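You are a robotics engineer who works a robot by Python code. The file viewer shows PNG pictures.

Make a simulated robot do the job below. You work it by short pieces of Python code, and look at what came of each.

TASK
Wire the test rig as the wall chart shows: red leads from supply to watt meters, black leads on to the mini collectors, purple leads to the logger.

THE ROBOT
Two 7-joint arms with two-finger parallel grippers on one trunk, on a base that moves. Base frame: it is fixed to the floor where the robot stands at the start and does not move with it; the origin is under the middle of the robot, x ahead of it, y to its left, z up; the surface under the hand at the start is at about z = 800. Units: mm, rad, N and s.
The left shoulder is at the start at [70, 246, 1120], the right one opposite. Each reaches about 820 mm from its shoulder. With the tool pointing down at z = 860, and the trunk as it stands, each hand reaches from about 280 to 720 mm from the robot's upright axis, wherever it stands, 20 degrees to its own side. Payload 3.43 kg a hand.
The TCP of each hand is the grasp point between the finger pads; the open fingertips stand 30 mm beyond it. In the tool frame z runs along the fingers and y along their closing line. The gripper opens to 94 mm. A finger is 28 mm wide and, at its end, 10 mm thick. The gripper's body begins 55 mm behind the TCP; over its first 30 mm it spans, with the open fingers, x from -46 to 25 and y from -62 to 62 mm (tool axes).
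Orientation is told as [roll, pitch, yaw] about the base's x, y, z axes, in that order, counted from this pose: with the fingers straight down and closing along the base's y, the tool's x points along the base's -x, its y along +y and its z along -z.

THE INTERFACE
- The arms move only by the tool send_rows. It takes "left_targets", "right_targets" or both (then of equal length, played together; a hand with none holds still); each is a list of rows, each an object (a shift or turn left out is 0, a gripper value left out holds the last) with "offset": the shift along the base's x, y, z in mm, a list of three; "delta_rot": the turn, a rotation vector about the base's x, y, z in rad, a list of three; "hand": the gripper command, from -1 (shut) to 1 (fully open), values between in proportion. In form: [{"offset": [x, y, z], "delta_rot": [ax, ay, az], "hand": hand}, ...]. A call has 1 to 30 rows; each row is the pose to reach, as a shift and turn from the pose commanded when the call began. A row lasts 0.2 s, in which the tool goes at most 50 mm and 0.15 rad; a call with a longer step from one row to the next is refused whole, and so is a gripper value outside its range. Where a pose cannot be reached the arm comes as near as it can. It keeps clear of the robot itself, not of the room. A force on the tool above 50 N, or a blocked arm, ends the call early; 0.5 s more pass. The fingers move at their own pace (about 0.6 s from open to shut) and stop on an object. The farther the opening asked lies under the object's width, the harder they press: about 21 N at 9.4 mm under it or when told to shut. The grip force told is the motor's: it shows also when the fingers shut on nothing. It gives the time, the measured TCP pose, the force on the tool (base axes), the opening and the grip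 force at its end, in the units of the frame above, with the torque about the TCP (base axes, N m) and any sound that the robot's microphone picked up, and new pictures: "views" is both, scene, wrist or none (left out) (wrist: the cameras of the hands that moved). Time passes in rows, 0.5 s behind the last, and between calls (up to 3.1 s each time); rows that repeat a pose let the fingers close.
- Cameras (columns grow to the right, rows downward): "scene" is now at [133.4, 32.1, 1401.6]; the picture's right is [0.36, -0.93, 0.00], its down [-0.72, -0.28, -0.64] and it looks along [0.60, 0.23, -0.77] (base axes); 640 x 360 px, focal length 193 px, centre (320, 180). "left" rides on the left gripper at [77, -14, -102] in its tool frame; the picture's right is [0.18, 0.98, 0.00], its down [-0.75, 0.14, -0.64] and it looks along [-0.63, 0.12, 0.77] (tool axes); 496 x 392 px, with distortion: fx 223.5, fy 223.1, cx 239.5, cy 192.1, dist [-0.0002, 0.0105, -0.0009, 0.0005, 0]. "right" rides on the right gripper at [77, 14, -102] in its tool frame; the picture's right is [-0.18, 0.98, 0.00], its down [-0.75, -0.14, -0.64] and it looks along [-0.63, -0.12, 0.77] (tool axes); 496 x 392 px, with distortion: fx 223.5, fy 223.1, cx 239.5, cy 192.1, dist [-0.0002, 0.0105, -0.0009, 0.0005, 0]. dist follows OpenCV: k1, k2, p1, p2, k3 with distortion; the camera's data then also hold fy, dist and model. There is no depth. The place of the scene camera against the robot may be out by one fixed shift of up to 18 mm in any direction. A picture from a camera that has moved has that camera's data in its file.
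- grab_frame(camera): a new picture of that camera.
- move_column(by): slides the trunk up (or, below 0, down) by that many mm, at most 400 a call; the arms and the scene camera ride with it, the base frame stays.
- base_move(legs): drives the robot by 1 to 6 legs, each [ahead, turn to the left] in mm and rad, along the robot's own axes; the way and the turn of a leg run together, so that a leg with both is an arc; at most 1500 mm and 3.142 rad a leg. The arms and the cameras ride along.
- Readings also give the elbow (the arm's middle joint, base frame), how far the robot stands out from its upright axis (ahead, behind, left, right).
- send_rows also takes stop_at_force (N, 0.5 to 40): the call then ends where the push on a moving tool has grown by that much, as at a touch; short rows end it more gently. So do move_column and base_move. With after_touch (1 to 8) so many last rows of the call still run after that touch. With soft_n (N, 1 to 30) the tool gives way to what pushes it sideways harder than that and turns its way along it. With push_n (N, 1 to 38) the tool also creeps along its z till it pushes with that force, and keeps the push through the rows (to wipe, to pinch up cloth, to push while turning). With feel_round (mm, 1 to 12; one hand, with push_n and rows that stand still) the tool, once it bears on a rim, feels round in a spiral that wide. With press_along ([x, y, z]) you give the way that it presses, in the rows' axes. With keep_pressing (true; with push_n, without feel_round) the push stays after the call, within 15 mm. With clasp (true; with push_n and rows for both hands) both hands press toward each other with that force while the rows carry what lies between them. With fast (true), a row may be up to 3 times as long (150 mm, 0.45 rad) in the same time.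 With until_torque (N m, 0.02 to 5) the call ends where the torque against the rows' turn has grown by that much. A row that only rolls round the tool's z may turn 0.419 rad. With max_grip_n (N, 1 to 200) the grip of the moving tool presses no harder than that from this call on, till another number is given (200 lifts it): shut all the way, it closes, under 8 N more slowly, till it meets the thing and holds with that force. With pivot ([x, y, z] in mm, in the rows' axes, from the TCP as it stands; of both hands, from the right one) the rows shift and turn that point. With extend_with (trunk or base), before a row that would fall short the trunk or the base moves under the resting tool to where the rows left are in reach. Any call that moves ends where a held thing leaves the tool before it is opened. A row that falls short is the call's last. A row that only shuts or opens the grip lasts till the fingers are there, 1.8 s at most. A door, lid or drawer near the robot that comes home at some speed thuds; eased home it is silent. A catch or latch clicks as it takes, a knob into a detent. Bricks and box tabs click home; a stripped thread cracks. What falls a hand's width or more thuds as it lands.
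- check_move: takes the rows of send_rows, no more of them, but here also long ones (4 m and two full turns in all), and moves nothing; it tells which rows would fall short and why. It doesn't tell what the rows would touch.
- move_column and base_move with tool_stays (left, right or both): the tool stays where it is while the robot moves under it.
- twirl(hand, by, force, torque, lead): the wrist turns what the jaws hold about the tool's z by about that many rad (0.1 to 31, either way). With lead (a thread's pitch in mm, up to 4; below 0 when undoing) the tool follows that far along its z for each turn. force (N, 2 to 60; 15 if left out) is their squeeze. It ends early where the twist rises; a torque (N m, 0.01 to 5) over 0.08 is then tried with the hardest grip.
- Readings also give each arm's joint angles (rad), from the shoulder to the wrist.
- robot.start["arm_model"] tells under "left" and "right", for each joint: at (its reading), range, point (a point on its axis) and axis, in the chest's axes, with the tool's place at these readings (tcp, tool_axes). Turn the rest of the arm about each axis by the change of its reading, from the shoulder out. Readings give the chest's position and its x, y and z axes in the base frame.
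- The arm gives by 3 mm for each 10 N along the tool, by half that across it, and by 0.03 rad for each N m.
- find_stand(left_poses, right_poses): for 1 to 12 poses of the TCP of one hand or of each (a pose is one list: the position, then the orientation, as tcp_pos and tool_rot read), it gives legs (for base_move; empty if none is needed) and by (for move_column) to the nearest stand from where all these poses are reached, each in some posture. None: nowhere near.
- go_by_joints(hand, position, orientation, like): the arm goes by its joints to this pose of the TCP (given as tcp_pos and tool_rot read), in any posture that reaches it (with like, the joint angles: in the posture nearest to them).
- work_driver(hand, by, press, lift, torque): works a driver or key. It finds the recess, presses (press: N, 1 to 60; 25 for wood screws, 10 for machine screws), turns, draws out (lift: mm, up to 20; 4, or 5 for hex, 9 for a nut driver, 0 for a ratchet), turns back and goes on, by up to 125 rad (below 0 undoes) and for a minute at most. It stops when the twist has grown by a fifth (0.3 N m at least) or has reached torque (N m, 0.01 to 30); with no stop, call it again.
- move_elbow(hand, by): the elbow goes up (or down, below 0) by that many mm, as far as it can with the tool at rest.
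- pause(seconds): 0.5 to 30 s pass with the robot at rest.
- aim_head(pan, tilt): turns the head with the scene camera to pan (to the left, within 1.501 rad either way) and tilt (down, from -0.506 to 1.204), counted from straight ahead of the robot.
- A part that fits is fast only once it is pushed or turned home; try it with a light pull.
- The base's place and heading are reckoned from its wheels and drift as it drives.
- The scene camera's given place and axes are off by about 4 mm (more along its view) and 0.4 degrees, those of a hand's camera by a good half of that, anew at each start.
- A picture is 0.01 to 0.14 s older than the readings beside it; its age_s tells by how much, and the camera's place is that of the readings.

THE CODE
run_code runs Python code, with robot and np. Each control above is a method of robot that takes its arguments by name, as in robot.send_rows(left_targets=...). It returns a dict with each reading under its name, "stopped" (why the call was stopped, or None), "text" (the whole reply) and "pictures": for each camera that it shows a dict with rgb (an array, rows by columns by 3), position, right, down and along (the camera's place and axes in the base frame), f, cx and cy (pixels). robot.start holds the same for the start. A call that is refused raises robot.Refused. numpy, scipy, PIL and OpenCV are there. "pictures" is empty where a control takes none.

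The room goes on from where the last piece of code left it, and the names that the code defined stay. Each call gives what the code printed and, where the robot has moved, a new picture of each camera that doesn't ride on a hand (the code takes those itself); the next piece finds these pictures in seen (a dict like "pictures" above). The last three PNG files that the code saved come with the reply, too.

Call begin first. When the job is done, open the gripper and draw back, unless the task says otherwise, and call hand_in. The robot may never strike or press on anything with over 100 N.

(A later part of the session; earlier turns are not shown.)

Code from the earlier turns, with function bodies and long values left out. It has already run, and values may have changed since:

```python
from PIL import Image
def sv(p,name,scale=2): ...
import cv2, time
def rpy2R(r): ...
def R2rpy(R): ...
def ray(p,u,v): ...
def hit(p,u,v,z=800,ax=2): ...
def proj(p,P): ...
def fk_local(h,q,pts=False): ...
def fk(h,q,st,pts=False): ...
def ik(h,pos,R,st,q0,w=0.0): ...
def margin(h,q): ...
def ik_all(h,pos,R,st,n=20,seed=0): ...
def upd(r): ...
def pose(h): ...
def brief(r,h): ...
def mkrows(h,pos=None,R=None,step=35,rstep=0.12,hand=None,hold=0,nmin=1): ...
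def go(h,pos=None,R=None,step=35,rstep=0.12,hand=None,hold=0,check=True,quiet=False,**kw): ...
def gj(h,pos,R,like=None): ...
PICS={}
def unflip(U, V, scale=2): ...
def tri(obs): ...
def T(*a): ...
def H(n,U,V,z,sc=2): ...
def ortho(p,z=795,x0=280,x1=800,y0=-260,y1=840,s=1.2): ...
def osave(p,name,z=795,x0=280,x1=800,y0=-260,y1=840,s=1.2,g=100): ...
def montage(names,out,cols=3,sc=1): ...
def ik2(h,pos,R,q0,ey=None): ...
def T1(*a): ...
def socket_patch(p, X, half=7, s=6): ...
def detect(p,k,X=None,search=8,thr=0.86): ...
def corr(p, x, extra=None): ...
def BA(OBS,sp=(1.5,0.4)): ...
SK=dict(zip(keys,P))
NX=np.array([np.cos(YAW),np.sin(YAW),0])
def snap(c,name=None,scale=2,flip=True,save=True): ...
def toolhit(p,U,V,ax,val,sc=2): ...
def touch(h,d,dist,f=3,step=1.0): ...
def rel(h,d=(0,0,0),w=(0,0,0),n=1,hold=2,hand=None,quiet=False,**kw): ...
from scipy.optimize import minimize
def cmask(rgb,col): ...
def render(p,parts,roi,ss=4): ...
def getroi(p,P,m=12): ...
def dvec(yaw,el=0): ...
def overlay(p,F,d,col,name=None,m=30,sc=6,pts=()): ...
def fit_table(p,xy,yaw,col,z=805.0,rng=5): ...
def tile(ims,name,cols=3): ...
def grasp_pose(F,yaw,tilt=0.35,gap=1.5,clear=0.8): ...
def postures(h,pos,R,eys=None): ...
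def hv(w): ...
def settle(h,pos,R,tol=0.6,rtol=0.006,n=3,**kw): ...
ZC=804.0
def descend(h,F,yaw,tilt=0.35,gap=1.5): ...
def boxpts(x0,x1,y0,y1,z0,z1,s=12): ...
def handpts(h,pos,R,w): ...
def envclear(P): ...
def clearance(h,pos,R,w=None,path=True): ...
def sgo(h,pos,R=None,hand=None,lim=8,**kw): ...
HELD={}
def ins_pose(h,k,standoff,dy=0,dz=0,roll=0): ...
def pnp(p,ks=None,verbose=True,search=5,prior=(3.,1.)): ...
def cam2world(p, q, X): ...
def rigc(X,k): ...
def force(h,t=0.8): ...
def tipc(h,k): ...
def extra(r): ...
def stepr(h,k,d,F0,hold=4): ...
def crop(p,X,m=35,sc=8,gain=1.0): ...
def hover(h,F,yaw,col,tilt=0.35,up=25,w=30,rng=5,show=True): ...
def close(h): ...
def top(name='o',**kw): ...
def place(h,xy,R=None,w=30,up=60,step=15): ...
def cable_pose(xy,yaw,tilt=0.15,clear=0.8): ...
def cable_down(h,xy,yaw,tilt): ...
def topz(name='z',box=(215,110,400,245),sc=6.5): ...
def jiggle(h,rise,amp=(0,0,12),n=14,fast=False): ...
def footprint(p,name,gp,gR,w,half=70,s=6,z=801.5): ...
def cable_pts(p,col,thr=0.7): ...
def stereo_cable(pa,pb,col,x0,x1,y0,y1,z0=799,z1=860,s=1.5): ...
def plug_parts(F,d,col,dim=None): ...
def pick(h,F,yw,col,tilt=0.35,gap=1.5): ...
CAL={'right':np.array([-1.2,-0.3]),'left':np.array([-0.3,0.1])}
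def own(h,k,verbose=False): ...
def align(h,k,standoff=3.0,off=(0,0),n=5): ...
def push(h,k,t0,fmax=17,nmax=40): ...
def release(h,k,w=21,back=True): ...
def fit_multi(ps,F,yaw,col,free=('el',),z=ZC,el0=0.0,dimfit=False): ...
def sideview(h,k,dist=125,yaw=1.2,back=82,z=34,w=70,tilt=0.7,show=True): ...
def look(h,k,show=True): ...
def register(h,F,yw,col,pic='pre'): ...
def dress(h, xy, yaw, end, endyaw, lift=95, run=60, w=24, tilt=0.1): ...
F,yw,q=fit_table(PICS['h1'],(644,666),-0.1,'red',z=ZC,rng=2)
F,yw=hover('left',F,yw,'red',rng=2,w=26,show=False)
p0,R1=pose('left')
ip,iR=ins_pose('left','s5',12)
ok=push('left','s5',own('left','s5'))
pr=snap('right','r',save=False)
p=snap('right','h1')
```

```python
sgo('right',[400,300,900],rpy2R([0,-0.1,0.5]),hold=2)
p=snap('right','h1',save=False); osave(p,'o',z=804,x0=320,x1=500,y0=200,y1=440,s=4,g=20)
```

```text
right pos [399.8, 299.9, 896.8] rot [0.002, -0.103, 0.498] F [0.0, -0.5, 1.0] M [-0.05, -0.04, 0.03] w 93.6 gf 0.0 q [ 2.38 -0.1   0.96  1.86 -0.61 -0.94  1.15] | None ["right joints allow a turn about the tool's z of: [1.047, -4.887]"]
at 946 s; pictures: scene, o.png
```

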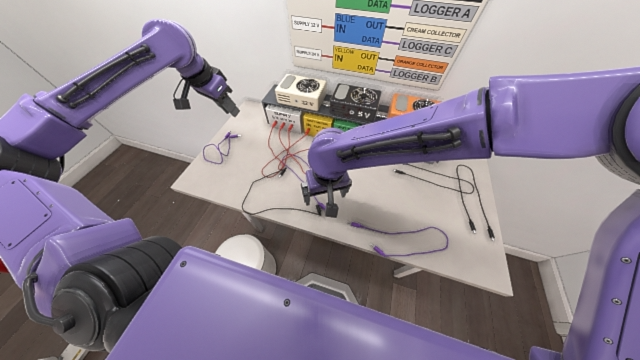

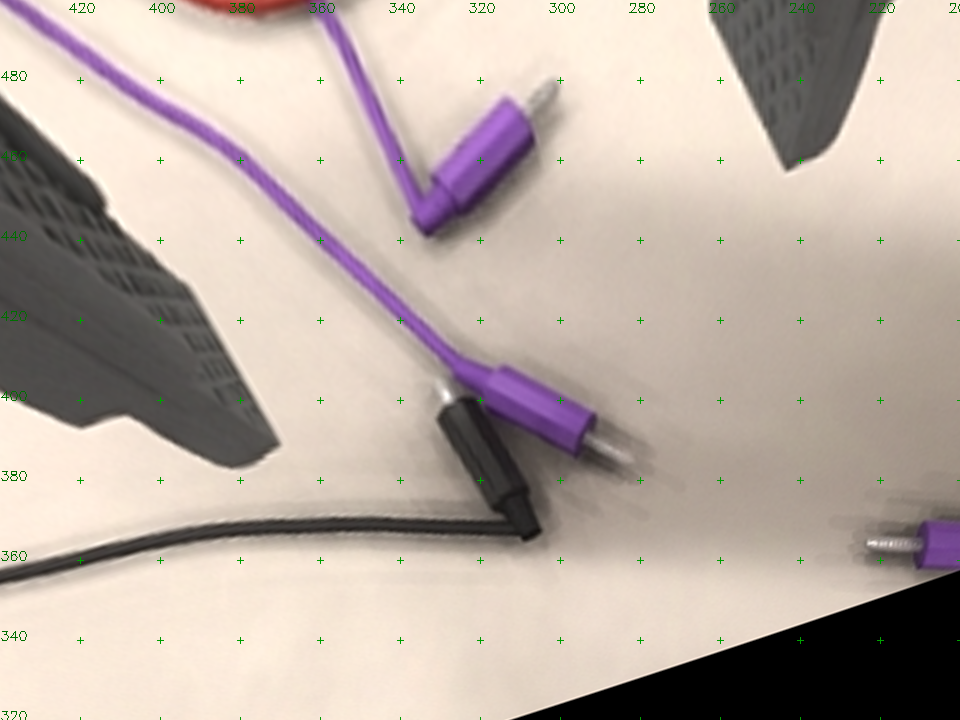

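```python
def dress(h,xy,yaw,end,endyaw,lift=95,run=60,w=24,tilt=0.1,front=False,via=None):
    gp,gR=cable_pose(xy,yaw,tilt)
    sgo(h,gp+[0,0,45],gR,hand=hv(w),quiet=True)
    cable_down(h,xy,yaw,tilt); r=close(h)
    if r[h+'_grip_width']<1.5: raise RuntimeError('missed')
    p0,R1=pose(h); sgo(h,p0+[0,0,lift],step=12,quiet=True,stop_at_force=4)
    e=np.array([*end,0.]); d=dvec(endyaw)*(-1 if front else 1); R=rpy2R([0,-tilt,endyaw])
    if via is not None: sgo(h,[*via,832+lift],R,step=12,quiet=True,stop_at_force=4)
    sgo(h,e-d*run+[0,0,832+lift],R,step=12,quiet=True,stop_at_force=4)
    sgo(h,e-d*run+[0,0,832+lift*0.72],step=10,quiet=True,stop_at_force=4)
    sgo(h,e-d*run*0.55+[0,0,832+lift*0.38],step=8,quiet=True,stop_at_force=4)
    sgo(h,e+[0,0,837],step=8,quiet=True,stop_at_force=4)
    rel(h,hand=hv(w),hold=3,quiet=True); rel(h,[0,0,70],n=5,quiet=True)
sgo('right',[440,100,960],rpy2R([0,-0.3,0.5]),quiet=True)
sgo('left',[470,560,940],rpy2R([0,-0.1,-0.8]),quiet=True)
dress('left',(446,542),-0.81,(455,625),0.0,lift=130,run=80,front=True)
sgo('left',[540,630,900],rpy2R([0,-0.05,0.0]),hand=1,hold=2)
p=snap('left','h1',save=False); osave(p,'o',z=804,x0=460,x1=680,y0=520,y1=740,s=4,g=20)
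```

```text
low z 801.585167871288 [ 1.521 -1.487  0.752]
grip 2.8 21.3 [1.2, -0.5, -0.6]
left pos [539.5, 630.0, 900.1] rot [0.0, -0.052, -0.004] F [0.7, -0.1, -0.7] M [-0.01, 0.01, -0.03] w 93.7 gf 0.1 q [ 2.14  1.28  0.9   1.74 -0.96 -1.66  0.95] | None ["left joints allow a turn about the tool's z of: [4.014, -2.094]"]
at 980 s; pictures: scene, o.png
```

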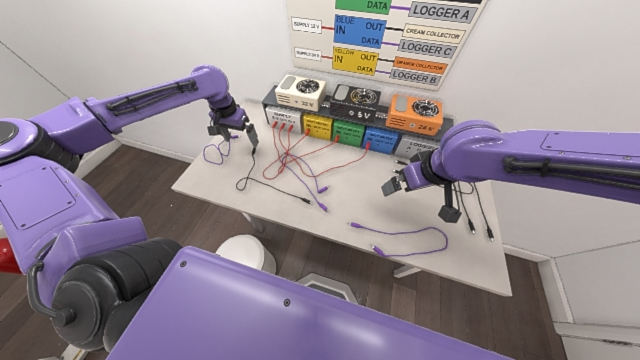

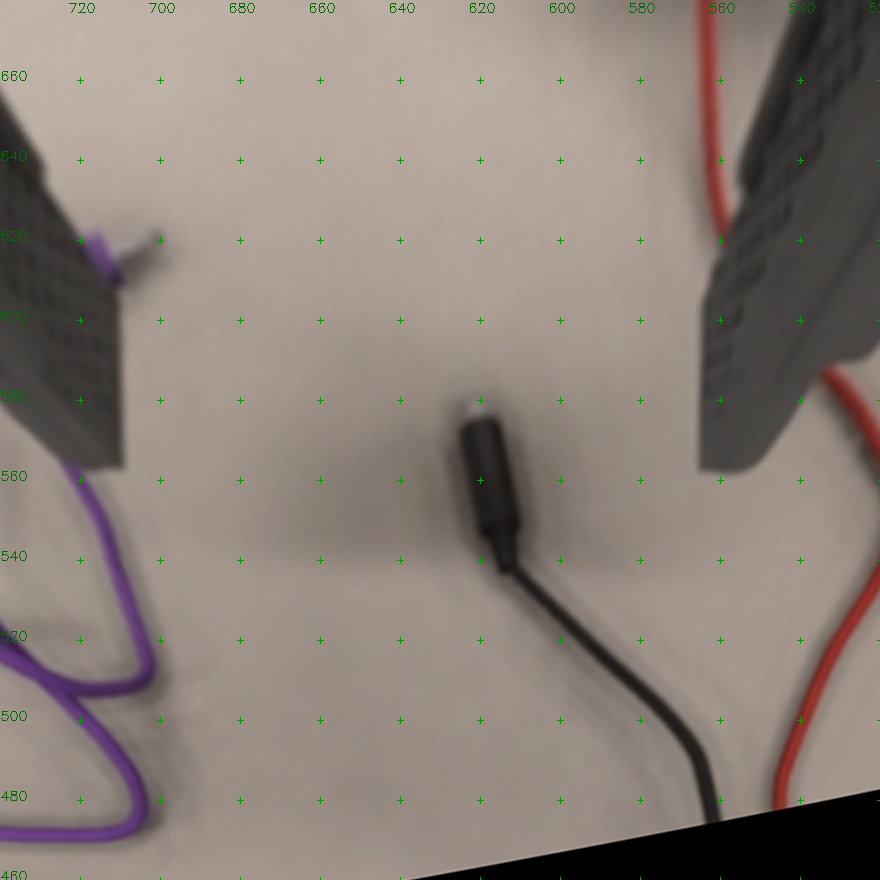

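```python
_cm=cmask
def cmask(rgb,col):
    if col!='black': return _cm(rgb,col)
    g=rgb.astype('f4').mean(2); ref=np.percentile(g[:150],80)   # table brightness in the near part of the picture
    return np.clip((0.42*ref-g)/(0.14*ref),0,1)
F,yw,q=fit_table(PICS['h1'],(573,620),0.2,'black',z=ZC,rng=2); print(F,yw,q)
F,yw=hover('left',F,yw,'black',rng=2,w=28,show=False)
pick('left',F,yw,'black',gap=2.0)
p0,R1=pose('left'); sgo('left',p0+[0,0,110],step=12,quiet=True,stop_at_force=3)
ip,iR=ins_pose('left','yO',50); sgo('left',ip+[0,0,90],iR,step=15,quiet=True,stop_at_force=3)
ip,iR=ins_pose('left','yO',16); sgo('left',ip+[0,0,20],iR,step=12,quiet=True,stop_at_force=3)
ip,iR=ins_pose('left','yO',12); sgo('left',ip,iR,step=10,stop_at_force=3)
sideview('left','yO',dist=135,z=55,tilt=0.65)
```

```text
[571.211 620.129 804.   ] 0.2200399537106791 1.09
left pos [548.3, 614.5, 859.6] rot [0.0, -0.35, 0.221] F [-0.2, 0.2, 0.2] M [0.02, -0.01, 0.01] w 27.8 gf 0.1 q [ 2.1   1.38  0.84  1.96 -1.48 -1.31  1.28] | None ["left joints allow a turn about the tool's z of: [4.189, -1.571]"]
fit [567.108 617.713 804.   ] 0.24 1.12
err [-0.396 -0.477 -0.182]
left pos [541.6, 611.2, 832.9] rot [-0.001, -0.351, 0.239] F [0.4, 0.4, 0.3] M [0.02, 0.0, -0.03] w 27.8 gf 0.3 q [ 2.06  1.37  0.81  1.97 -1.55 -1.24  1.32] | stopped in row 9 (left hand): the force on the tool changed by as much as was asked; the commanded pose now lies on the row's line, as far along as the tool got ["left joints allow a turn about the tool's z of: [4.189, -1.571]", "stopped in row 9 (left hand): the force on the tool changed by as much as was asked; the commanded pose now lies on the row's line, as far along as the tool got"]
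corner z 799.9154156032364 xy err [-0.796 -0.477]
grip 10.0 21.1 [0.2, -0.9, 0.1]
plug in tool [ 7.522 11.014 28.101] [-0.602  0.767  0.22 ] 0.9
Traceback (most recent call last):
  File "code96", line 12, in <module>
    ip,iR=ins_pose('left','yO',16); sgo('left',ip+[0,0,20],iR,step=12,quiet=True,stop_at_force=3)
                                    ~~~^^^^^^^^^^^^^^^^^^^^^^^^^^^^^^^^^^^^^^^^^^^^^^^^^^^^^^^^^^
  File "code26", line 28, in sgo
    if min(c['rig'],c['coll'],c['wall'])<lim or c['other']<20 or c['table']<min(lim,0.5): raise RuntimeError('clearance %s'%c)
                                                                                          ^^^^^^^^^^^^^^^^^^^^^^^^^^^^^^^^^^^^
RuntimeError: clearance {'table': 54.6, 'rig': 4.6, 'coll': 20.7, 'wall': 154.0, 'other': 211.0}
at 1001 s; pictures: scene, grip.png
```

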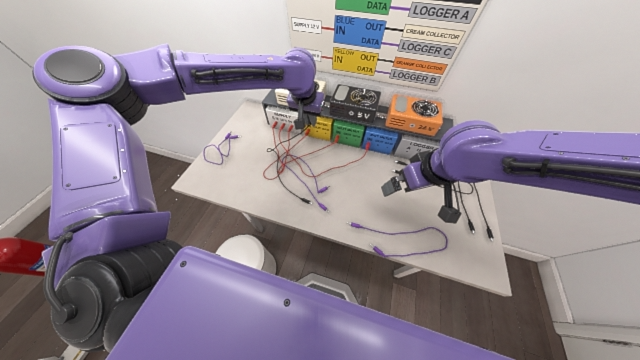

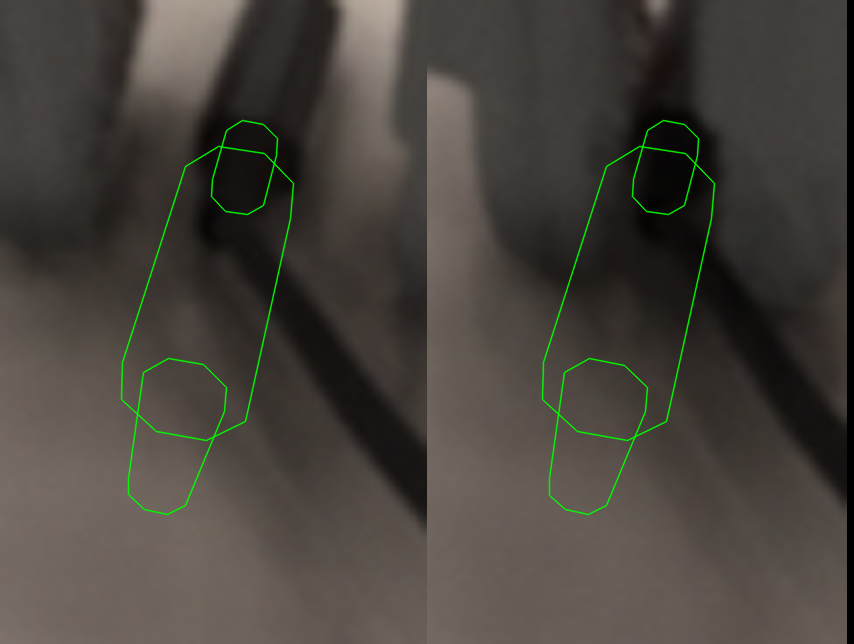

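```python
def bright(p,g=0.55):
    q=dict(p); q['rgb']=(255*(p['rgb']/255.)**g).astype('u1'); return q
Fh=np.array([571.2,620.1,804]); p=PICS['pre']; R=p['R']; Ft=R.T@(Fh-p['tcp']); print(Ft); Ft[1]=0
HELD['left']=dict(F=Ft,d=np.array([-np.cos(.35),0,np.sin(.35)]),col='black')
snap('left','now',save=False)
ims=[overlay(bright(PICS['hov']),Fh,dvec(0.22),'black',m=18,sc=7)]+[overlay(bright(PICS[n]),PICS[n]['tcp']+PICS[n]['R']@Ft,PICS[n]['R']@HELD['left']['d'],'black',m=18,sc=7) for n in('pre','now')]
tile(ims,'m',3)
```

```text
[-19.047   1.678  37.749]
at 1001 s; pictures: m.png
```

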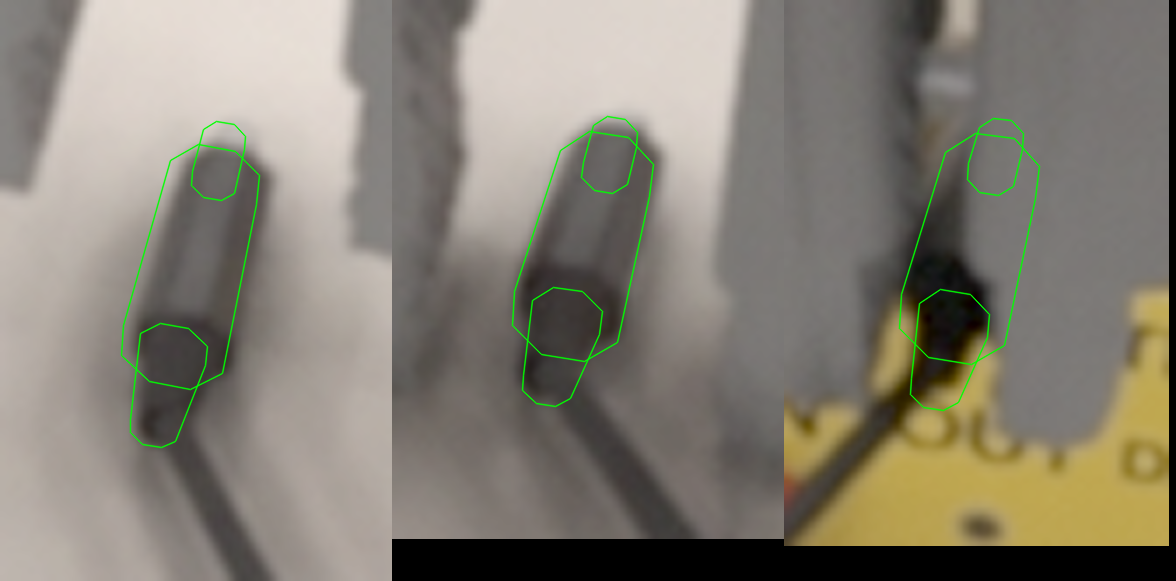

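```python
print(pose('left')[0])
sgo('left',[560,520,950],rpy2R([0,-0.35,0.0]),step=15,quiet=True,stop_at_force=3)
sgo('left',[545,615,900],step=15,quiet=True,stop_at_force=3)
place('left',(545,615),w=30,up=40)
p=snap('left','hov',save=False); 
def fit_edges(p,F,yaw,col,z=ZC,rng=3):
    # contrast across the outline of the body's front 60 %
    g=np.log(p['rgb'].astype('f4').mean(2)+5); g=cv2.GaussianBlur(g,(0,0),0.6)
    from scipy.ndimage import map_coordinates
    def score(x):
        F_=np.array([x[0],x[1],z]); d=dvec(x[2]/20); body=plug_parts(F_,d,col)[0][0]
        uv=proj(p,body).astype('f4'); Hh=cv2.convexHull(uv)[:,0]; c=uv.mean(0); a=proj(p,F_)[0]; b=proj(p,F_-d*25)[0]; ax=(a-b)/np.sum((a-b)**2)
        pts=[];ns=[];ws=[]
        for i in range(len(Hh)):
            A,B=Hh[i],Hh[(i+1)%len(Hh)]; L=np.linalg.norm(B-A)
            if L<1e-3: continue
            n=np.array([B[1]-A[1],A[0]-B[0]])/L; n*=np.sign(n@((A+B)/2-c)); k=int(np.ceil(L/0.7))
            P=A+(B-A)*((np.arange(k)+.5)/k)[:,None]; pts.append(P); ns.append(np.tile(n,(k,1))); ws.append(np.clip(((P-b)@ax+0.1)/0.3,0,1)*L/k)
        P,N,W=np.vstack(pts),np.vstack(ns),np.concatenate(ws)
        f=lambda Q: map_coordinates(g,[Q[:,1],Q[:,0]],order=1,mode='nearest')
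        return -float((W*(f(P+N*1.3)-f(P-N*1.3))).sum()/W.sum())
    x0=np.array([F[0],F[1],yaw*20]); best=None; d=dvec(yaw)[:2]; e=np.array([-d[1],d[0]])
    for a,b in[(0,0),(1,0),(-1,0),(0,1),(0,-1),(2,0),(-2,0)]:
        xs=x0+[*(d*a*rng+e*b*rng),0]
        s=minimize(score,xs,method='Nelder-Mead',options=dict(initial_simplex=xs+np.vstack([np.zeros(3),np.eye(3)*1.5]),xatol=0.05,fatol=1e-4))
        if np.linalg.norm(s.x[:2]-x0[:2])<3*rng+3 and abs(s.x[2]-x0[2])<10 and (best is None or s.fun<best.fun): best=s
    return np.array([best.x[0],best.x[1],z]),best.x[2]/20,round(-best.fun,2)
Fg=np.array([545+30,615,804.]); F,yw,q=fit_edges(p,Fg,0.0,'black'); print(F,yw,q)
pp=PICS['pre']; F2,y2,q2=fit_edges(pp,Fh,0.22,'black'); print(F2,y2,q2)
tile([overlay(bright(p),F,dvec(yw),'black',m=22,sc=7),overlay(bright(pp),F2,dvec(y2),'black',m=18,sc=7)],'m',2)
```

```text
[625.1 403.8 955.7]
left pos [543.2, 615.5, 874.3] rot [-0.001, -0.346, 0.004] F [0.1, -0.1, 0.4] M [0.0, 0.01, 0.02] w 30.1 gf 0.1 q [ 2.17  1.44  0.83  1.97 -1.39 -1.31  0.98] | None ["left joints allow a turn about the tool's z of: [3.84, -1.92]"]
[577.347 617.002 804.   ] -0.07094585088624217 0.8
[573.691 618.128 804.   ] 0.2067675434762008 0.81
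at 1019 s; pictures: scene, m.png
```

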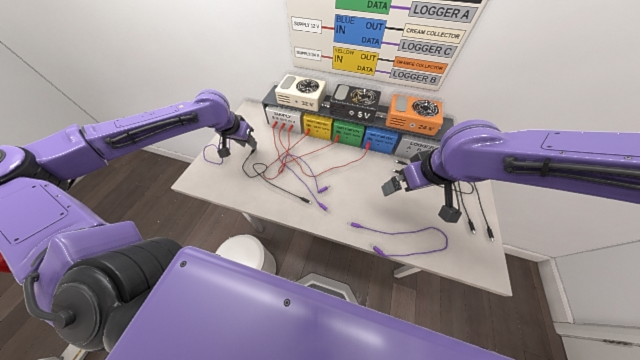

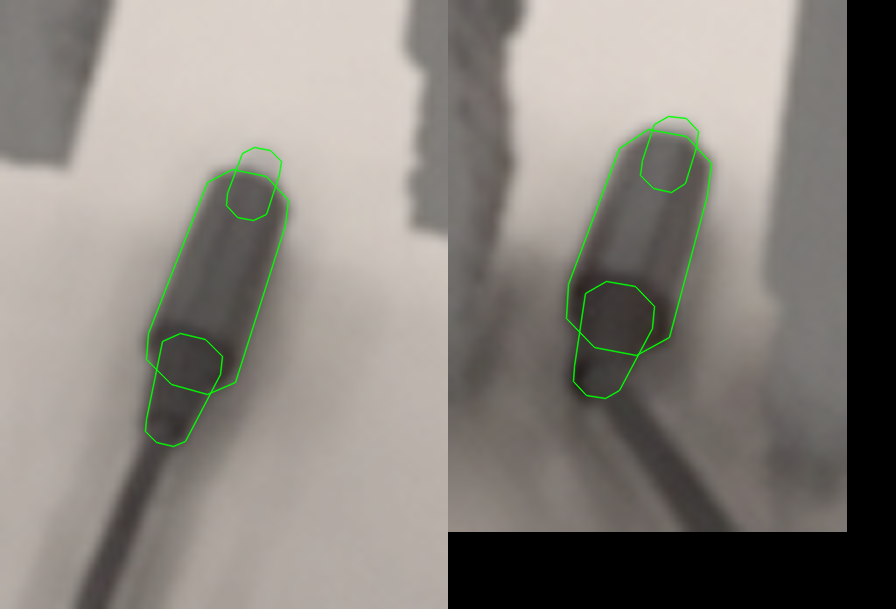

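```python
_ft=fit_table
def fit_table(p,xy,yaw,col,z=805.0,rng=5):
    if col=='black': return fit_edges(p,xy,yaw,col,z,min(rng,4))
    return _ft(p,xy,yaw,col,z,rng)
def register(h,F,yw,col,pic='pre'):
    p=PICS[pic]; pos,R=p['tcp'],p['R']; z=(pos+R@[14,0,30.])[2]+4.0
    F2,y2,q=fit_table(p,F,yw,col,z=z,rng=2)
    Ft=R.T@(F2-pos); dt=R.T@dvec(y2); gap=(F2-(pos+R@[-14,0,30.]))@dvec(y2); print('plug in tool',Ft,dt,q,'gap',round(gap,1))
    if abs(Ft[1])>4 or abs(dt[1])>0.2 or not -2<gap<6.5: raise RuntimeError('odd seat')
    Ft[1]=0; dt[1]=0; dt/=np.linalg.norm(dt); HELD[h]=dict(F=Ft,d=dt,col=col)
def pick(h,F,yw,col,tilt=0.35,gap=1.5):
    descend(h,F,yw,tilt,gap); p=snap(h,'pre',save=False); close(h); snap(h,'post',save=False); register(h,F,yw,col)
    Hd=HELD[h]; ims=[overlay(bright(PICS[n],0.7),PICS[n]['tcp']+PICS[n]['R']@Hd['F'],PICS[n]['R']@Hd['d'],col,m=14,sc=6) for n in('pre','post')]
    tile(ims,'grip',2)
F,yw=hover('left',F,yw,'black',rng=2,w=28,show=False)
pick('left',F,yw,'black',gap=2.0)
p0,R1=pose('left'); sgo('left',p0+[0,0,110],step=12,quiet=True,stop_at_force=3)
ip,iR=ins_pose('left','yO',50); sgo('left',ip+[0,0,90],iR,step=15,quiet=True,stop_at_force=3)
ip,iR=ins_pose('left','yO',16); sgo('left',ip+[0,0,20],iR,step=12,quiet=True,stop_at_force=3)
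ip,iR=ins_pose('left','yO',12); sgo('left',ip,iR,step=10,stop_at_force=3)
sideview('left','yO',dist=135,z=55,tilt=0.65)
```

```text
left pos [554.6, 617.5, 859.1] rot [0.001, -0.352, -0.073] F [0.1, -1.1, 0.3] M [0.02, -0.01, 0.0] w 28.2 gf 0.0 q [ 2.13  1.4   0.81  1.92 -1.39 -1.22  0.85] | None ["left joints allow a turn about the tool's z of: [3.84, -2.094]"]
fit [577.249 618.488 804.   ] -0.073 0.73
err [-0.179 -1.353  0.318]
left pos [551.5, 619.6, 834.0] rot [0.0, -0.355, -0.071] F [0.2, 0.5, 0.4] M [-0.03, 0.0, 0.0] w 28.0 gf 0.0 q [ 2.09  1.39  0.78  1.91 -1.46 -1.13  0.85] | stopped in row 9 (left hand): the force on the tool changed by as much as was asked; the commanded pose now lies on the row's line, as far along as the tool got ["left joints allow a turn about the tool's z of: [3.84, -2.094]", "stopped in row 9 (left hand): the force on the tool changed by as much as was asked; the commanded pose now lies on the row's line, as far along as the tool got"]
corner z 801.0043402221186 xy err [-0.379 -0.753]
grip 10.9 21.3 [0.0, -0.1, 0.3]
plug in tool [-14.193  -0.125  36.185] [-0.938 -0.004  0.348] 0.76 gap 2.3
left pos [637.7, 401.9, 867.3] rot [-0.007, -0.355, -0.054] F [0.3, 0.1, -0.7] M [0.0, 0.01, -0.02] w 10.9 gf 21.1 q [ 1.93  0.66  0.96  1.63 -1.3  -1.12  1.27] | None ["left joints allow a turn about the tool's z of: [4.189, -3.142]"]
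pnp left ['yD', 'gO', 'gD', 'black'] [ 1.62  1.43  0.54  1.72 -1.16 -0.44] max px 0.06
pnp right ['yO', 'yD', 'gO', 'gD'] [-2.96  1.92  0.51  1.19  0.6   1.06] max px 0.08
own [-13.664  -0.18   -1.256] arm [-12.228  -1.841  -0.115]
at 1050 s; pictures: scene, grip.png, side.png, m.png
```

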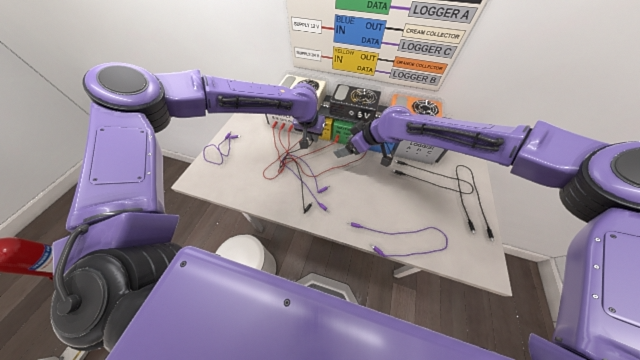

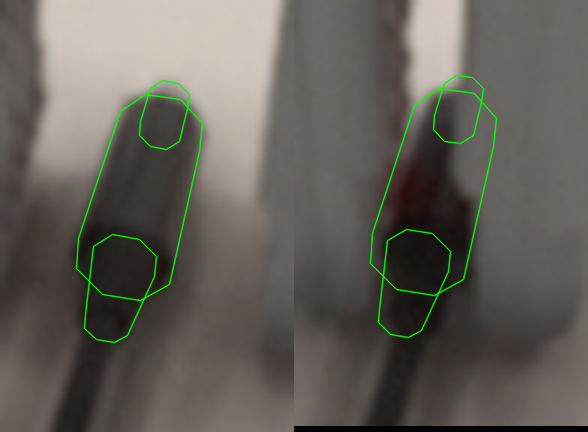

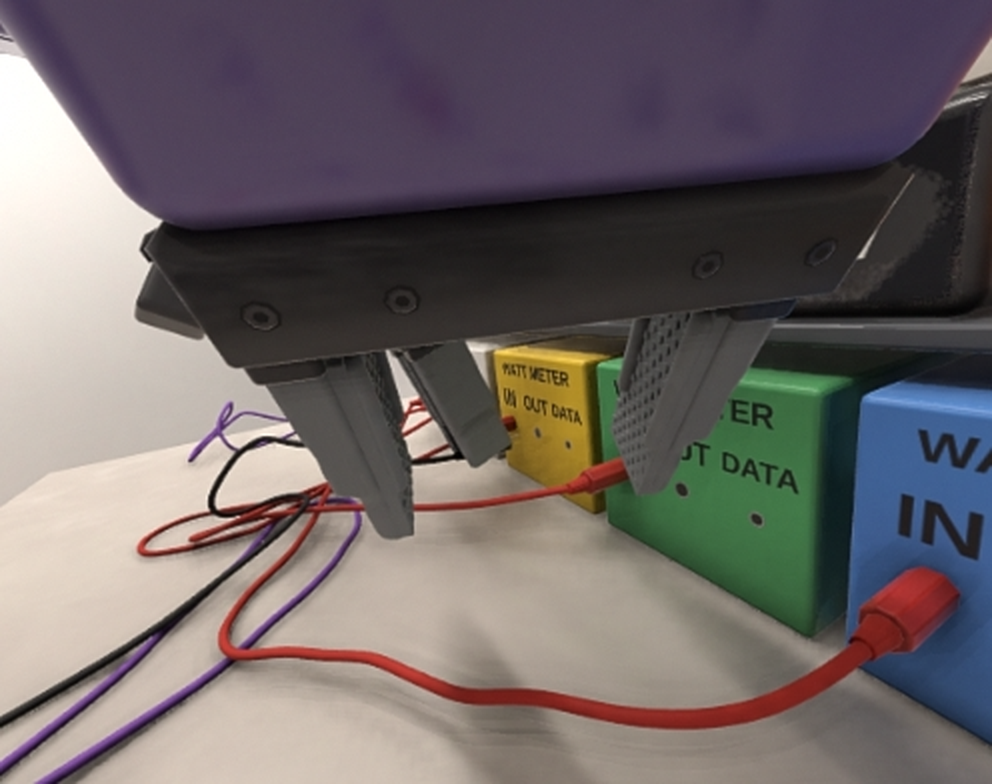

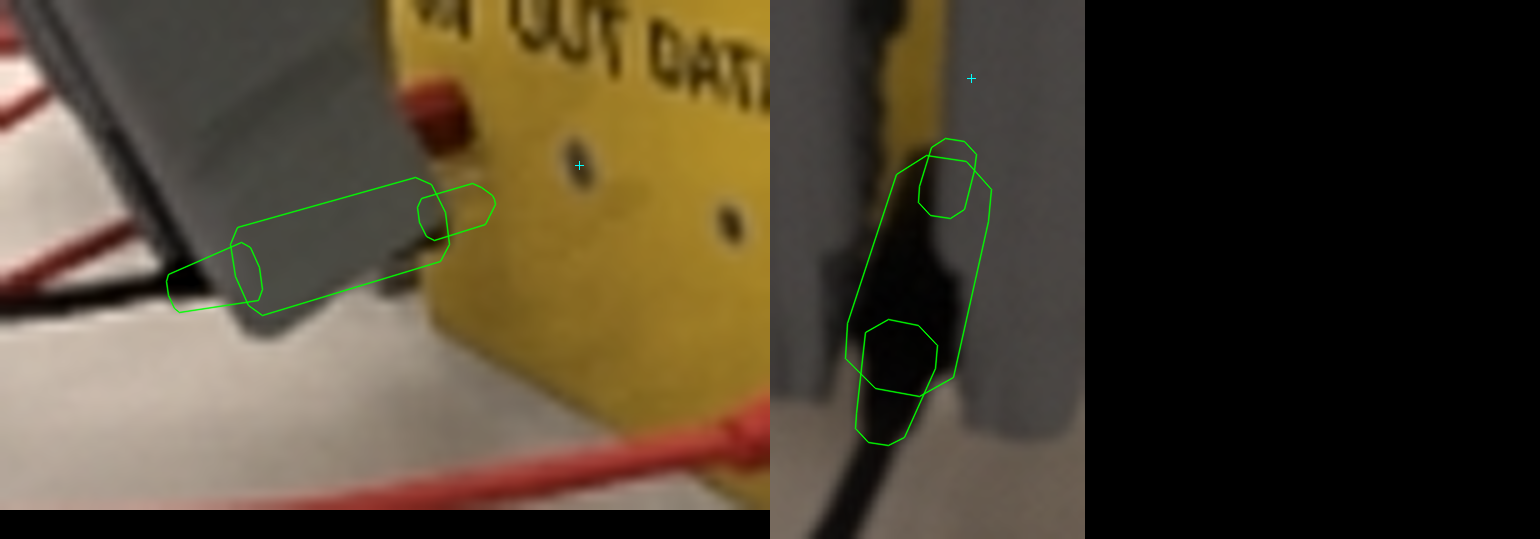

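```python
t=align('left','yO',off=(0,-1.9),n=3); ok=push('left','yO',own('left','yO'))
if ok: release('left','yO',w=20)
pr=snap('right','r',save=False); Image.fromarray(crop(pr,SK['yO']-NX*10,sc=7)).save('z.png')
```

```text
pnp left ['yD', 'gO', 'gD', 'black'] [ 1.46  1.5   0.43  1.71 -1.21 -0.45] max px 0.06
own [-13.68  -0.17  -1.29] arm [-12.23  -1.84  -0.12]
own [-2.94  1.72 -1.96] arm [-1.29  0.39 -1.49]
own [-3.95 -1.65 -2.18] arm [-2.37 -1.67 -1.29]
-1.2,3.3,-2.2:f-0.2,0.3,-0.1 | -1.1,3.3,-2.1:f0.2,0.2,-0.3 | -0.1,2.0,-1.4:f-0.5,-1.1,-0.1 | 1.5,0.2,0.2:f-1.5,-1.8,-0.0 | 2.0,0.6,-0.7:f-2.0,0.2,-0.1 | 2.5,0.4,-0.7:f-3.1,1.2,0.2 | 2.7,0.7,-1.9:f-3.6,0.2,-0.2 | 3.2,0.2,-0.8:f-4.4,0.9,0.1 | 4.1,0.0,-0.4:f-5.9,-0.0,0.3 | 4.3,0.0,-0.4:f-6.4,-0.4,-0.2 | 4.7,-0.7,-1.0:f-8.0,0.2,-0.1 | 5.0,-0.8,-1.1:f-9.3,0.7,1.2 | 6.1,1.1,-1.0:f-11.2,0.2,-0.4 | 8.4,0.2,-0.3:f-8.1,0.1,-0.4 | 8.9,1.0,-0.5:f-8.0,0.4,-0.4['heard: snap'] | 9.3,1.0,-0.6:f-8.8,0.3,-0.4 | 9.3,1.0,-0.6:f-10.1,0.8,1.2 | 9.3,1.0,-0.7:f-12.7,0.1,-0.5 | 8.8,0.3,-1.5:f-14.8,-0.3,-0.5
own now [ 9.51  0.18 -1.73] snap True w 10.9
pull test 10.6:f-7.8,-0.2,-0.3 | 10.5:f-0.7,-1.4,0.0 | 12.7:f4.2,-2.0,0.2 | 12.7:f-1.3
at 1083 s; pictures: scene, z.png
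```

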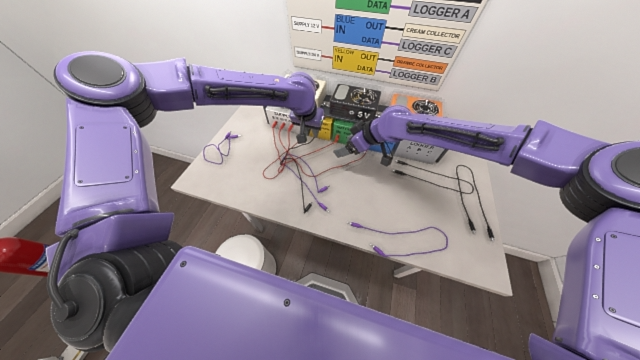

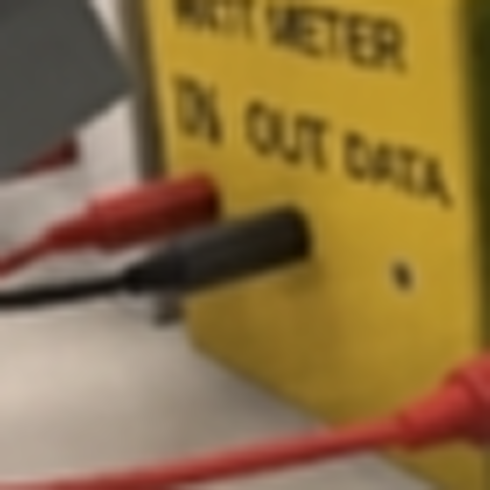

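```python
sgo('left',[560,520,1000],rpy2R([0,-0.3,-0.3]),quiet=True,stop_at_force=3)
sgo('right',[540,150,960],rpy2R([0,-0.4,0.6]),hand=1,quiet=True)
sgo('right',[570,-120,910],rpy2R([0,0.05,0.0]),hold=2)
p=snap('right','h1',save=False); osave(p,'o',z=801,x0=480,x1=720,y0=-230,y1=20,s=4,g=20)
```

```text
right pos [569.3, -120.1, 908.9] rot [0.0, 0.053, -0.004] F [0.0, -0.4, 0.1] M [0.02, 0.01, 0.02] w 93.7 gf 0.1 q [ 2.3   0.62  0.44  1.45 -0.44 -1.36  0.64] | None ["right joints allow a turn about the tool's z of: [3.142, -4.014]"]
at 1094 s; pictures: scene, o.png
```

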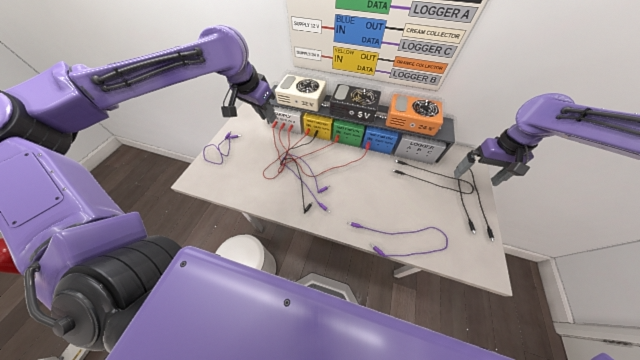

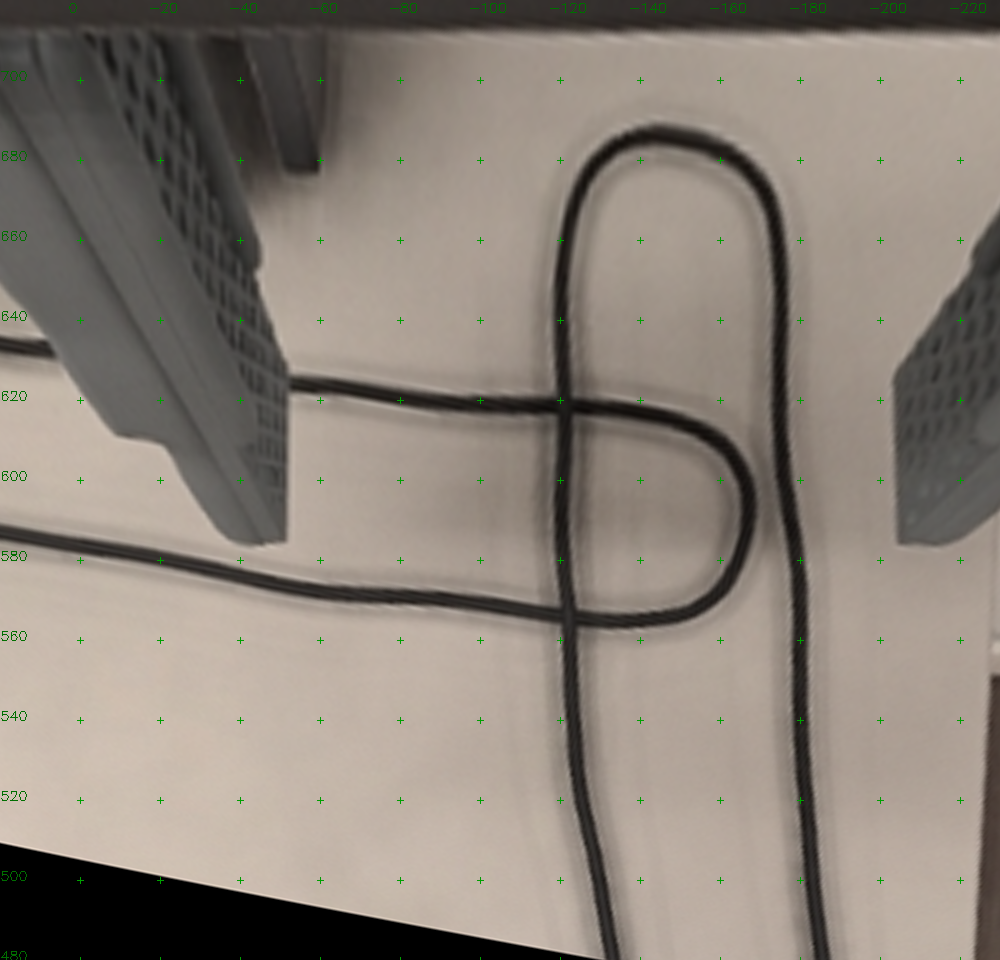

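```python
sgo('right',[590,-135,850],rpy2R([0,-0.45,0.7]),hold=2,lim=5)
p=snap('right','h2',save=False)
tile([crop(bright(p,0.6),np.array([x,-121,802.]),m=28,sc=10) for x in(618,566)],'m',2)
```

```text
right pos [591.6, -135.9, 850.8] rot [-0.002, -0.448, 0.701] F [0.8, -0.3, -0.2] M [-0.02, -0.02, 0.0] w 93.7 gf 0.0 q [ 2.1   1.03  0.66  1.58 -0.82 -0.85 -0.31] | None ["right joints allow a turn about the tool's z of: [4.538, -2.793]"]
at 1097 s; pictures: scene, m.png
```

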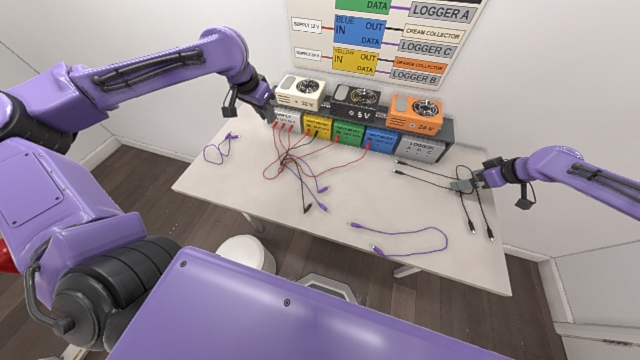

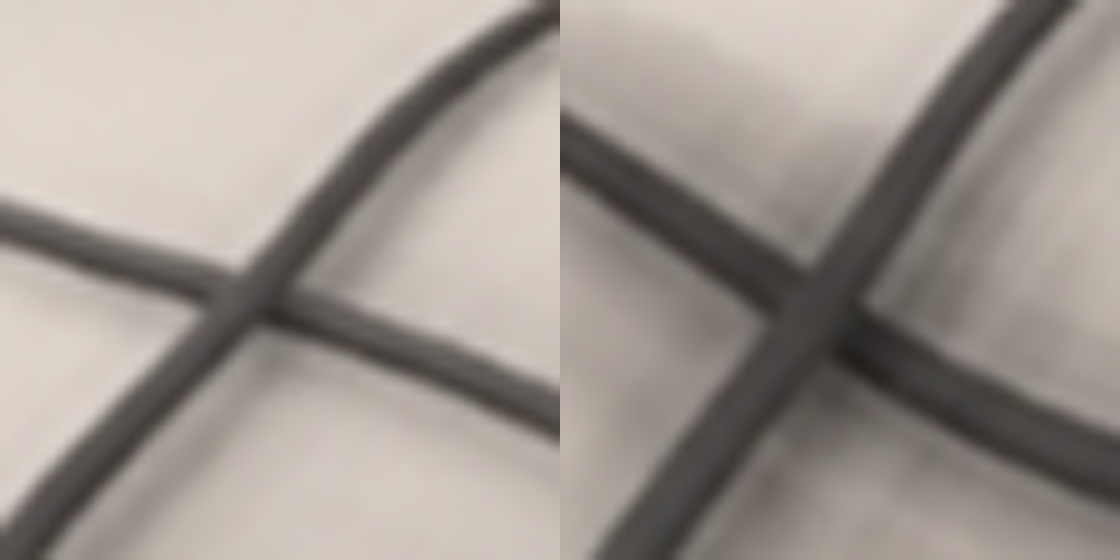

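```python
sgo('right',[585,-60,910],rpy2R([0,-0.35,1.3]),hand=hv(28),quiet=True)
F,yw=hover('right',np.array([595.,92,804]),1.41,'black',rng=2,w=28,show=False)
print(clearance('right',*grasp_pose(F,yw),28))
pick('right',F,yw,'black',gap=2.0)
p0,R1=pose('right'); sgo('right',p0+[-5,20,75],step=12,quiet=True,stop_at_force=3)
ip,iR=ins_pose('right','gO',60); sgo('right',ip+[0,0,55],iR,step=15,quiet=True,stop_at_force=3)
ip,iR=ins_pose('right','gO',16); sgo('right',ip+[0,0,20],iR,step=12,quiet=True,stop_at_force=3)
ip,iR=ins_pose('right','gO',12); sgo('right',ip,iR,step=10,stop_at_force=3)
sideview('right','gO',dist=135,z=60,tilt=0.62,show=False); top()
```

```text
right pos [593.3, 66.7, 858.6] rot [-0.004, -0.35, 1.412] F [-0.5, -0.4, -0.2] M [0.0, 0.01, -0.02] w 28.1 gf 0.1 q [ 1.93  0.6   0.89  1.49 -0.62 -1.07 -0.62] | None ["right joints allow a turn about the tool's z of: [4.538, -2.618]"]
fit [595.381  90.09  804.   ] 1.438 0.93
{'table': 0.8, 'rig': 19.5, 'coll': 36.0, 'wall': 169.0, 'other': 391.0}
err [-0.512  0.724 -0.082]
right pos [591.7, 63.5, 833.2] rot [0.006, -0.354, 1.434] F [0.2, -0.4, 0.8] M [0.0, -0.01, 0.01] w 28.1 gf 0.1 q [ 1.88  0.59  0.89  1.46 -0.62 -1.04 -0.68] | stopped in row 10 (right hand): the force on the tool changed by as much as was asked; the commanded pose now lies on the row's line, as far along as the tool got ["right joints allow a turn about the tool's z of: [4.538, -2.618]", "stopped in row 10 (right hand): the force on the tool changed by as much as was asked; the commanded pose now lies on the row's line, as far along as the tool got"]
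corner z 800.2075625744136 xy err [-0.312 -1.376]
grip 10.1 20.7 [-0.4, -0.2, 1.4]
plug in tool [-14.543  -0.418  36.282] [-0.938  0.005  0.347] 0.94 gap 2.7
right pos [630.1, 288.0, 868.5] rot [-0.007, -0.356, -0.053] F [-0.2, -0.8, -0.4] M [0.02, 0.01, 0.02] w 10.0 gf 21.1 q [ 1.93 -0.21  0.85  1.06 -0.86 -1.13  1.45] | None ["right joints allow a turn about the tool's z of: [1.571, -4.538]"]
pnp right ['yD', 'bO', 'bD'] [ 0.53 -0.35  0.33 -0.37 -0.27 -0.16] max px 0.02
pnp left ['cream'] [ 0.27 -2.07  0.42 -1.68  0.07  1.57] max px 0.0
own [-13.272   1.092   0.651] arm [-12.879   1.442   0.902]
at 1130 s; pictures: scene, grip.png, m.png, o.png
```

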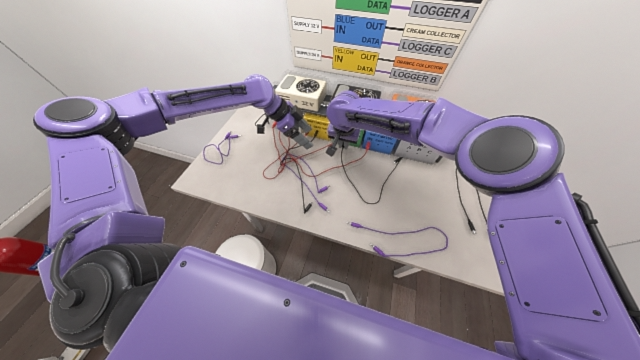

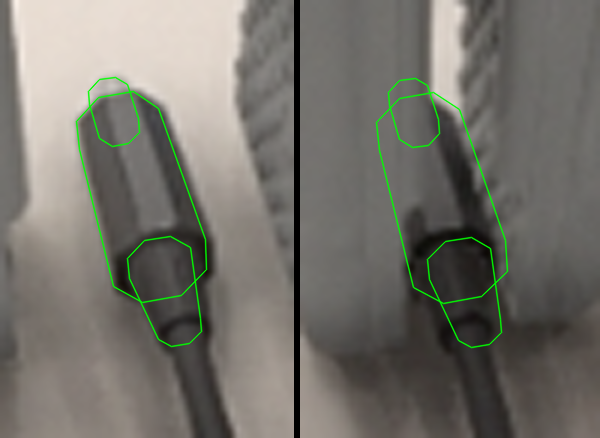

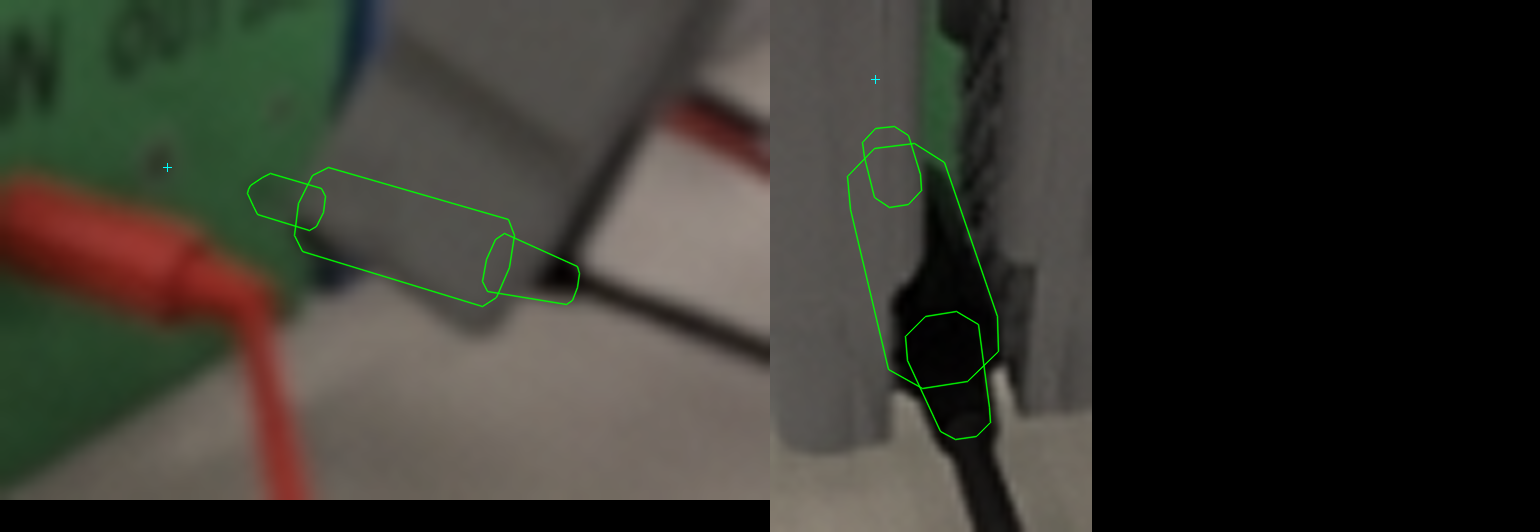

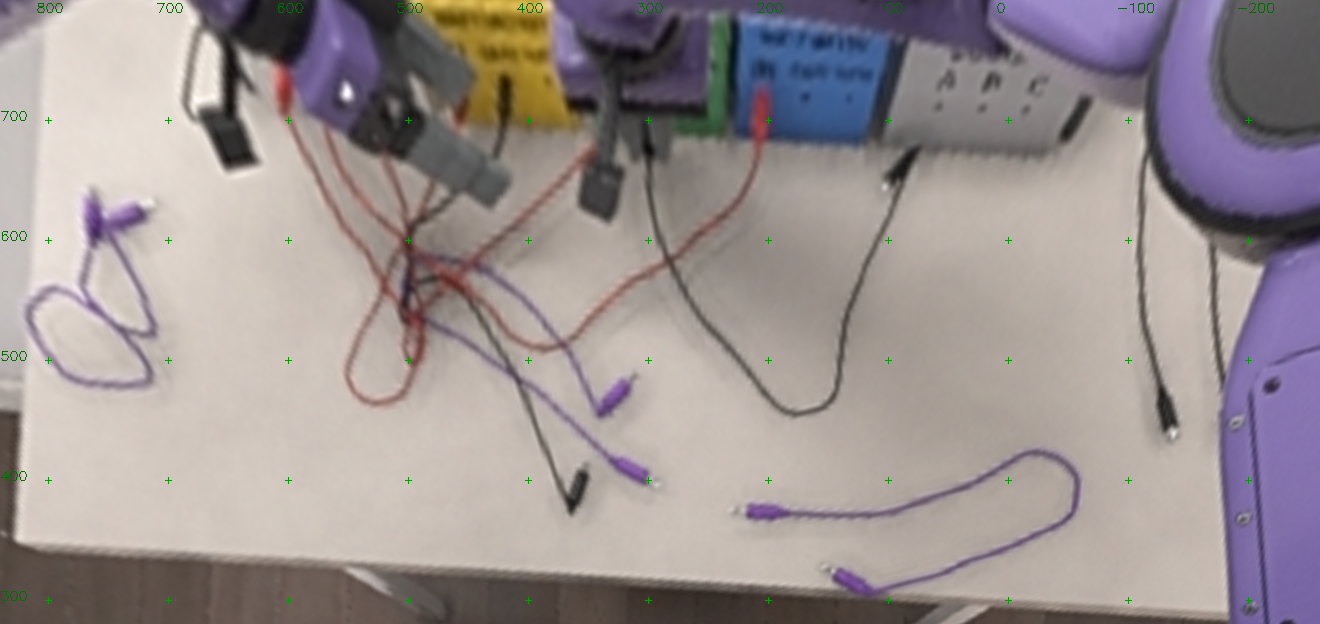

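```python
CAL['right']=np.array([-0.8,-0.4])
t=align('right','gO',n=3); ok=push('right','gO',own('right','gO'))
if ok:
    release('right','gO',w=20)
    pr=snap('right','r',save=False); Image.fromarray(crop(bright(pr,0.7),SK['gO']-NX*10,sc=6)).save('z.png')
```

```text
pnp right ['yD', 'bO', 'bD'] [ 0.57 -0.09  0.36 -0.43 -0.27 -0.18] max px 0.04
own [-13.29   1.08   0.65] arm [-12.88   1.44   0.9 ]
own [-1.95 -1.81  0.6 ] arm [-2.13 -0.95  0.3 ]
own [-2.32  0.33 -0.96] arm [-2.89  0.11 -0.3 ]
-2.8,-1.3,-1.4:f-0.2,-0.0,0.2 | -1.7,-0.9,-1.7:f-0.1,0.1,-0.1 | -0.5,-1.2,-2.2:f0.2,-0.1,-0.8 | -0.5,-1.2,-2.1:f-0.1,-0.1,-0.1 | 1.2,-0.0,-2.4:f0.1,-0.1,0.0 | 2.0,-0.9,-2.0:f0.2,0.2,-0.1 | 2.0,-2.6,-1.0:f-0.8,0.5,1.0 | 3.9,-1.5,-0.9:f-2.0,-0.1,0.4 | 5.3,-1.8,-1.1:f-3.3,0.2,0.1 | 5.7,-1.8,-1.1:f-4.5,-0.1,0.2 | 7.2,-2.1,-1.1:f-4.4,-0.1,-0.1 | 7.3,-2.0,-1.1:f-4.9,1.0,-0.1 | 6.2,-0.7,-1.6:f-6.7,-0.7,-0.2 | 6.5,-0.8,-1.5:f-7.6,-0.3,-0.5 | 6.2,-1.0,0.2:f-9.0,-1.1,-0.2 | 6.4,-1.0,0.2:f-9.6,-0.6,-0.4 | 10.4,-0.9,-0.7:f-8.1,0.3,1.6 | 10.6,-1.6,-0.9:f-8.0,0.5,0.1['heard: snap'] | 11.6,-2.3,-0.8:f-8.6,1.3,0.3 | 11.7,-2.4,-0.7:f-9.9,-0.3,-0.1 | 11.8,-2.3,-0.8:f-14.1,-2.1,-2.0
own now [11.89 -2.08 -1.79] snap True w 10.0
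pull test 12.0:f-6.2,-0.7,-0.6 | 11.9:f2.0,2.8,-0.1 | 11.9:f-2.5
at 1165 s; pictures: scene, z.png
```

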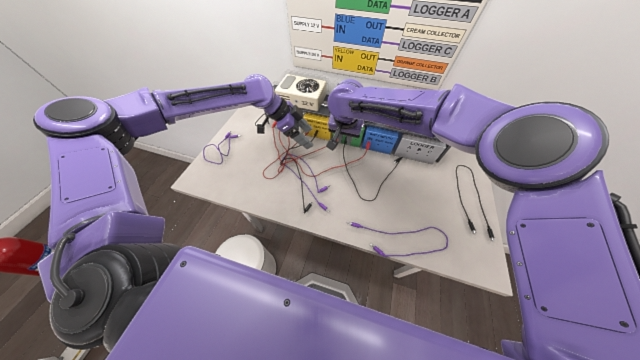

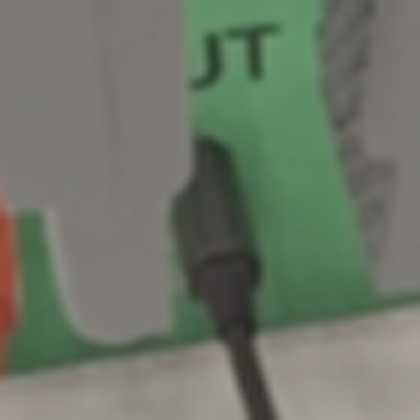

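```python
CAL['right']=np.array([-1.3,-0.8])
sgo('left',[560,560,1000],rpy2R([0,-0.3,-0.3]),quiet=True,stop_at_force=3)
sgo('right',[560,200,930],quiet=True,stop_at_force=3)
gp,gR=cable_pose((595,110),-0.44,0.3)
sgo('right',gp+[0,0,40],gR,hand=hv(26),hold=2)
p=snap('right','hov',save=False); footprint(p,'o',gp,gR,26,half=90,s=4.5)
```

```text
right pos [590.4, 111.4, 871.9] rot [-0.008, -0.3, -0.44] F [-0.2, 0.9, 0.1] M [0.03, 0.03, 0.02] w 26.1 gf 0.0 q [ 2.18  0.17  0.67  1.59 -0.92 -1.03  1.77] | None ["right joints allow a turn about the tool's z of: [1.745, -5.061]"]
at 1178 s; pictures: scene, o.png
```

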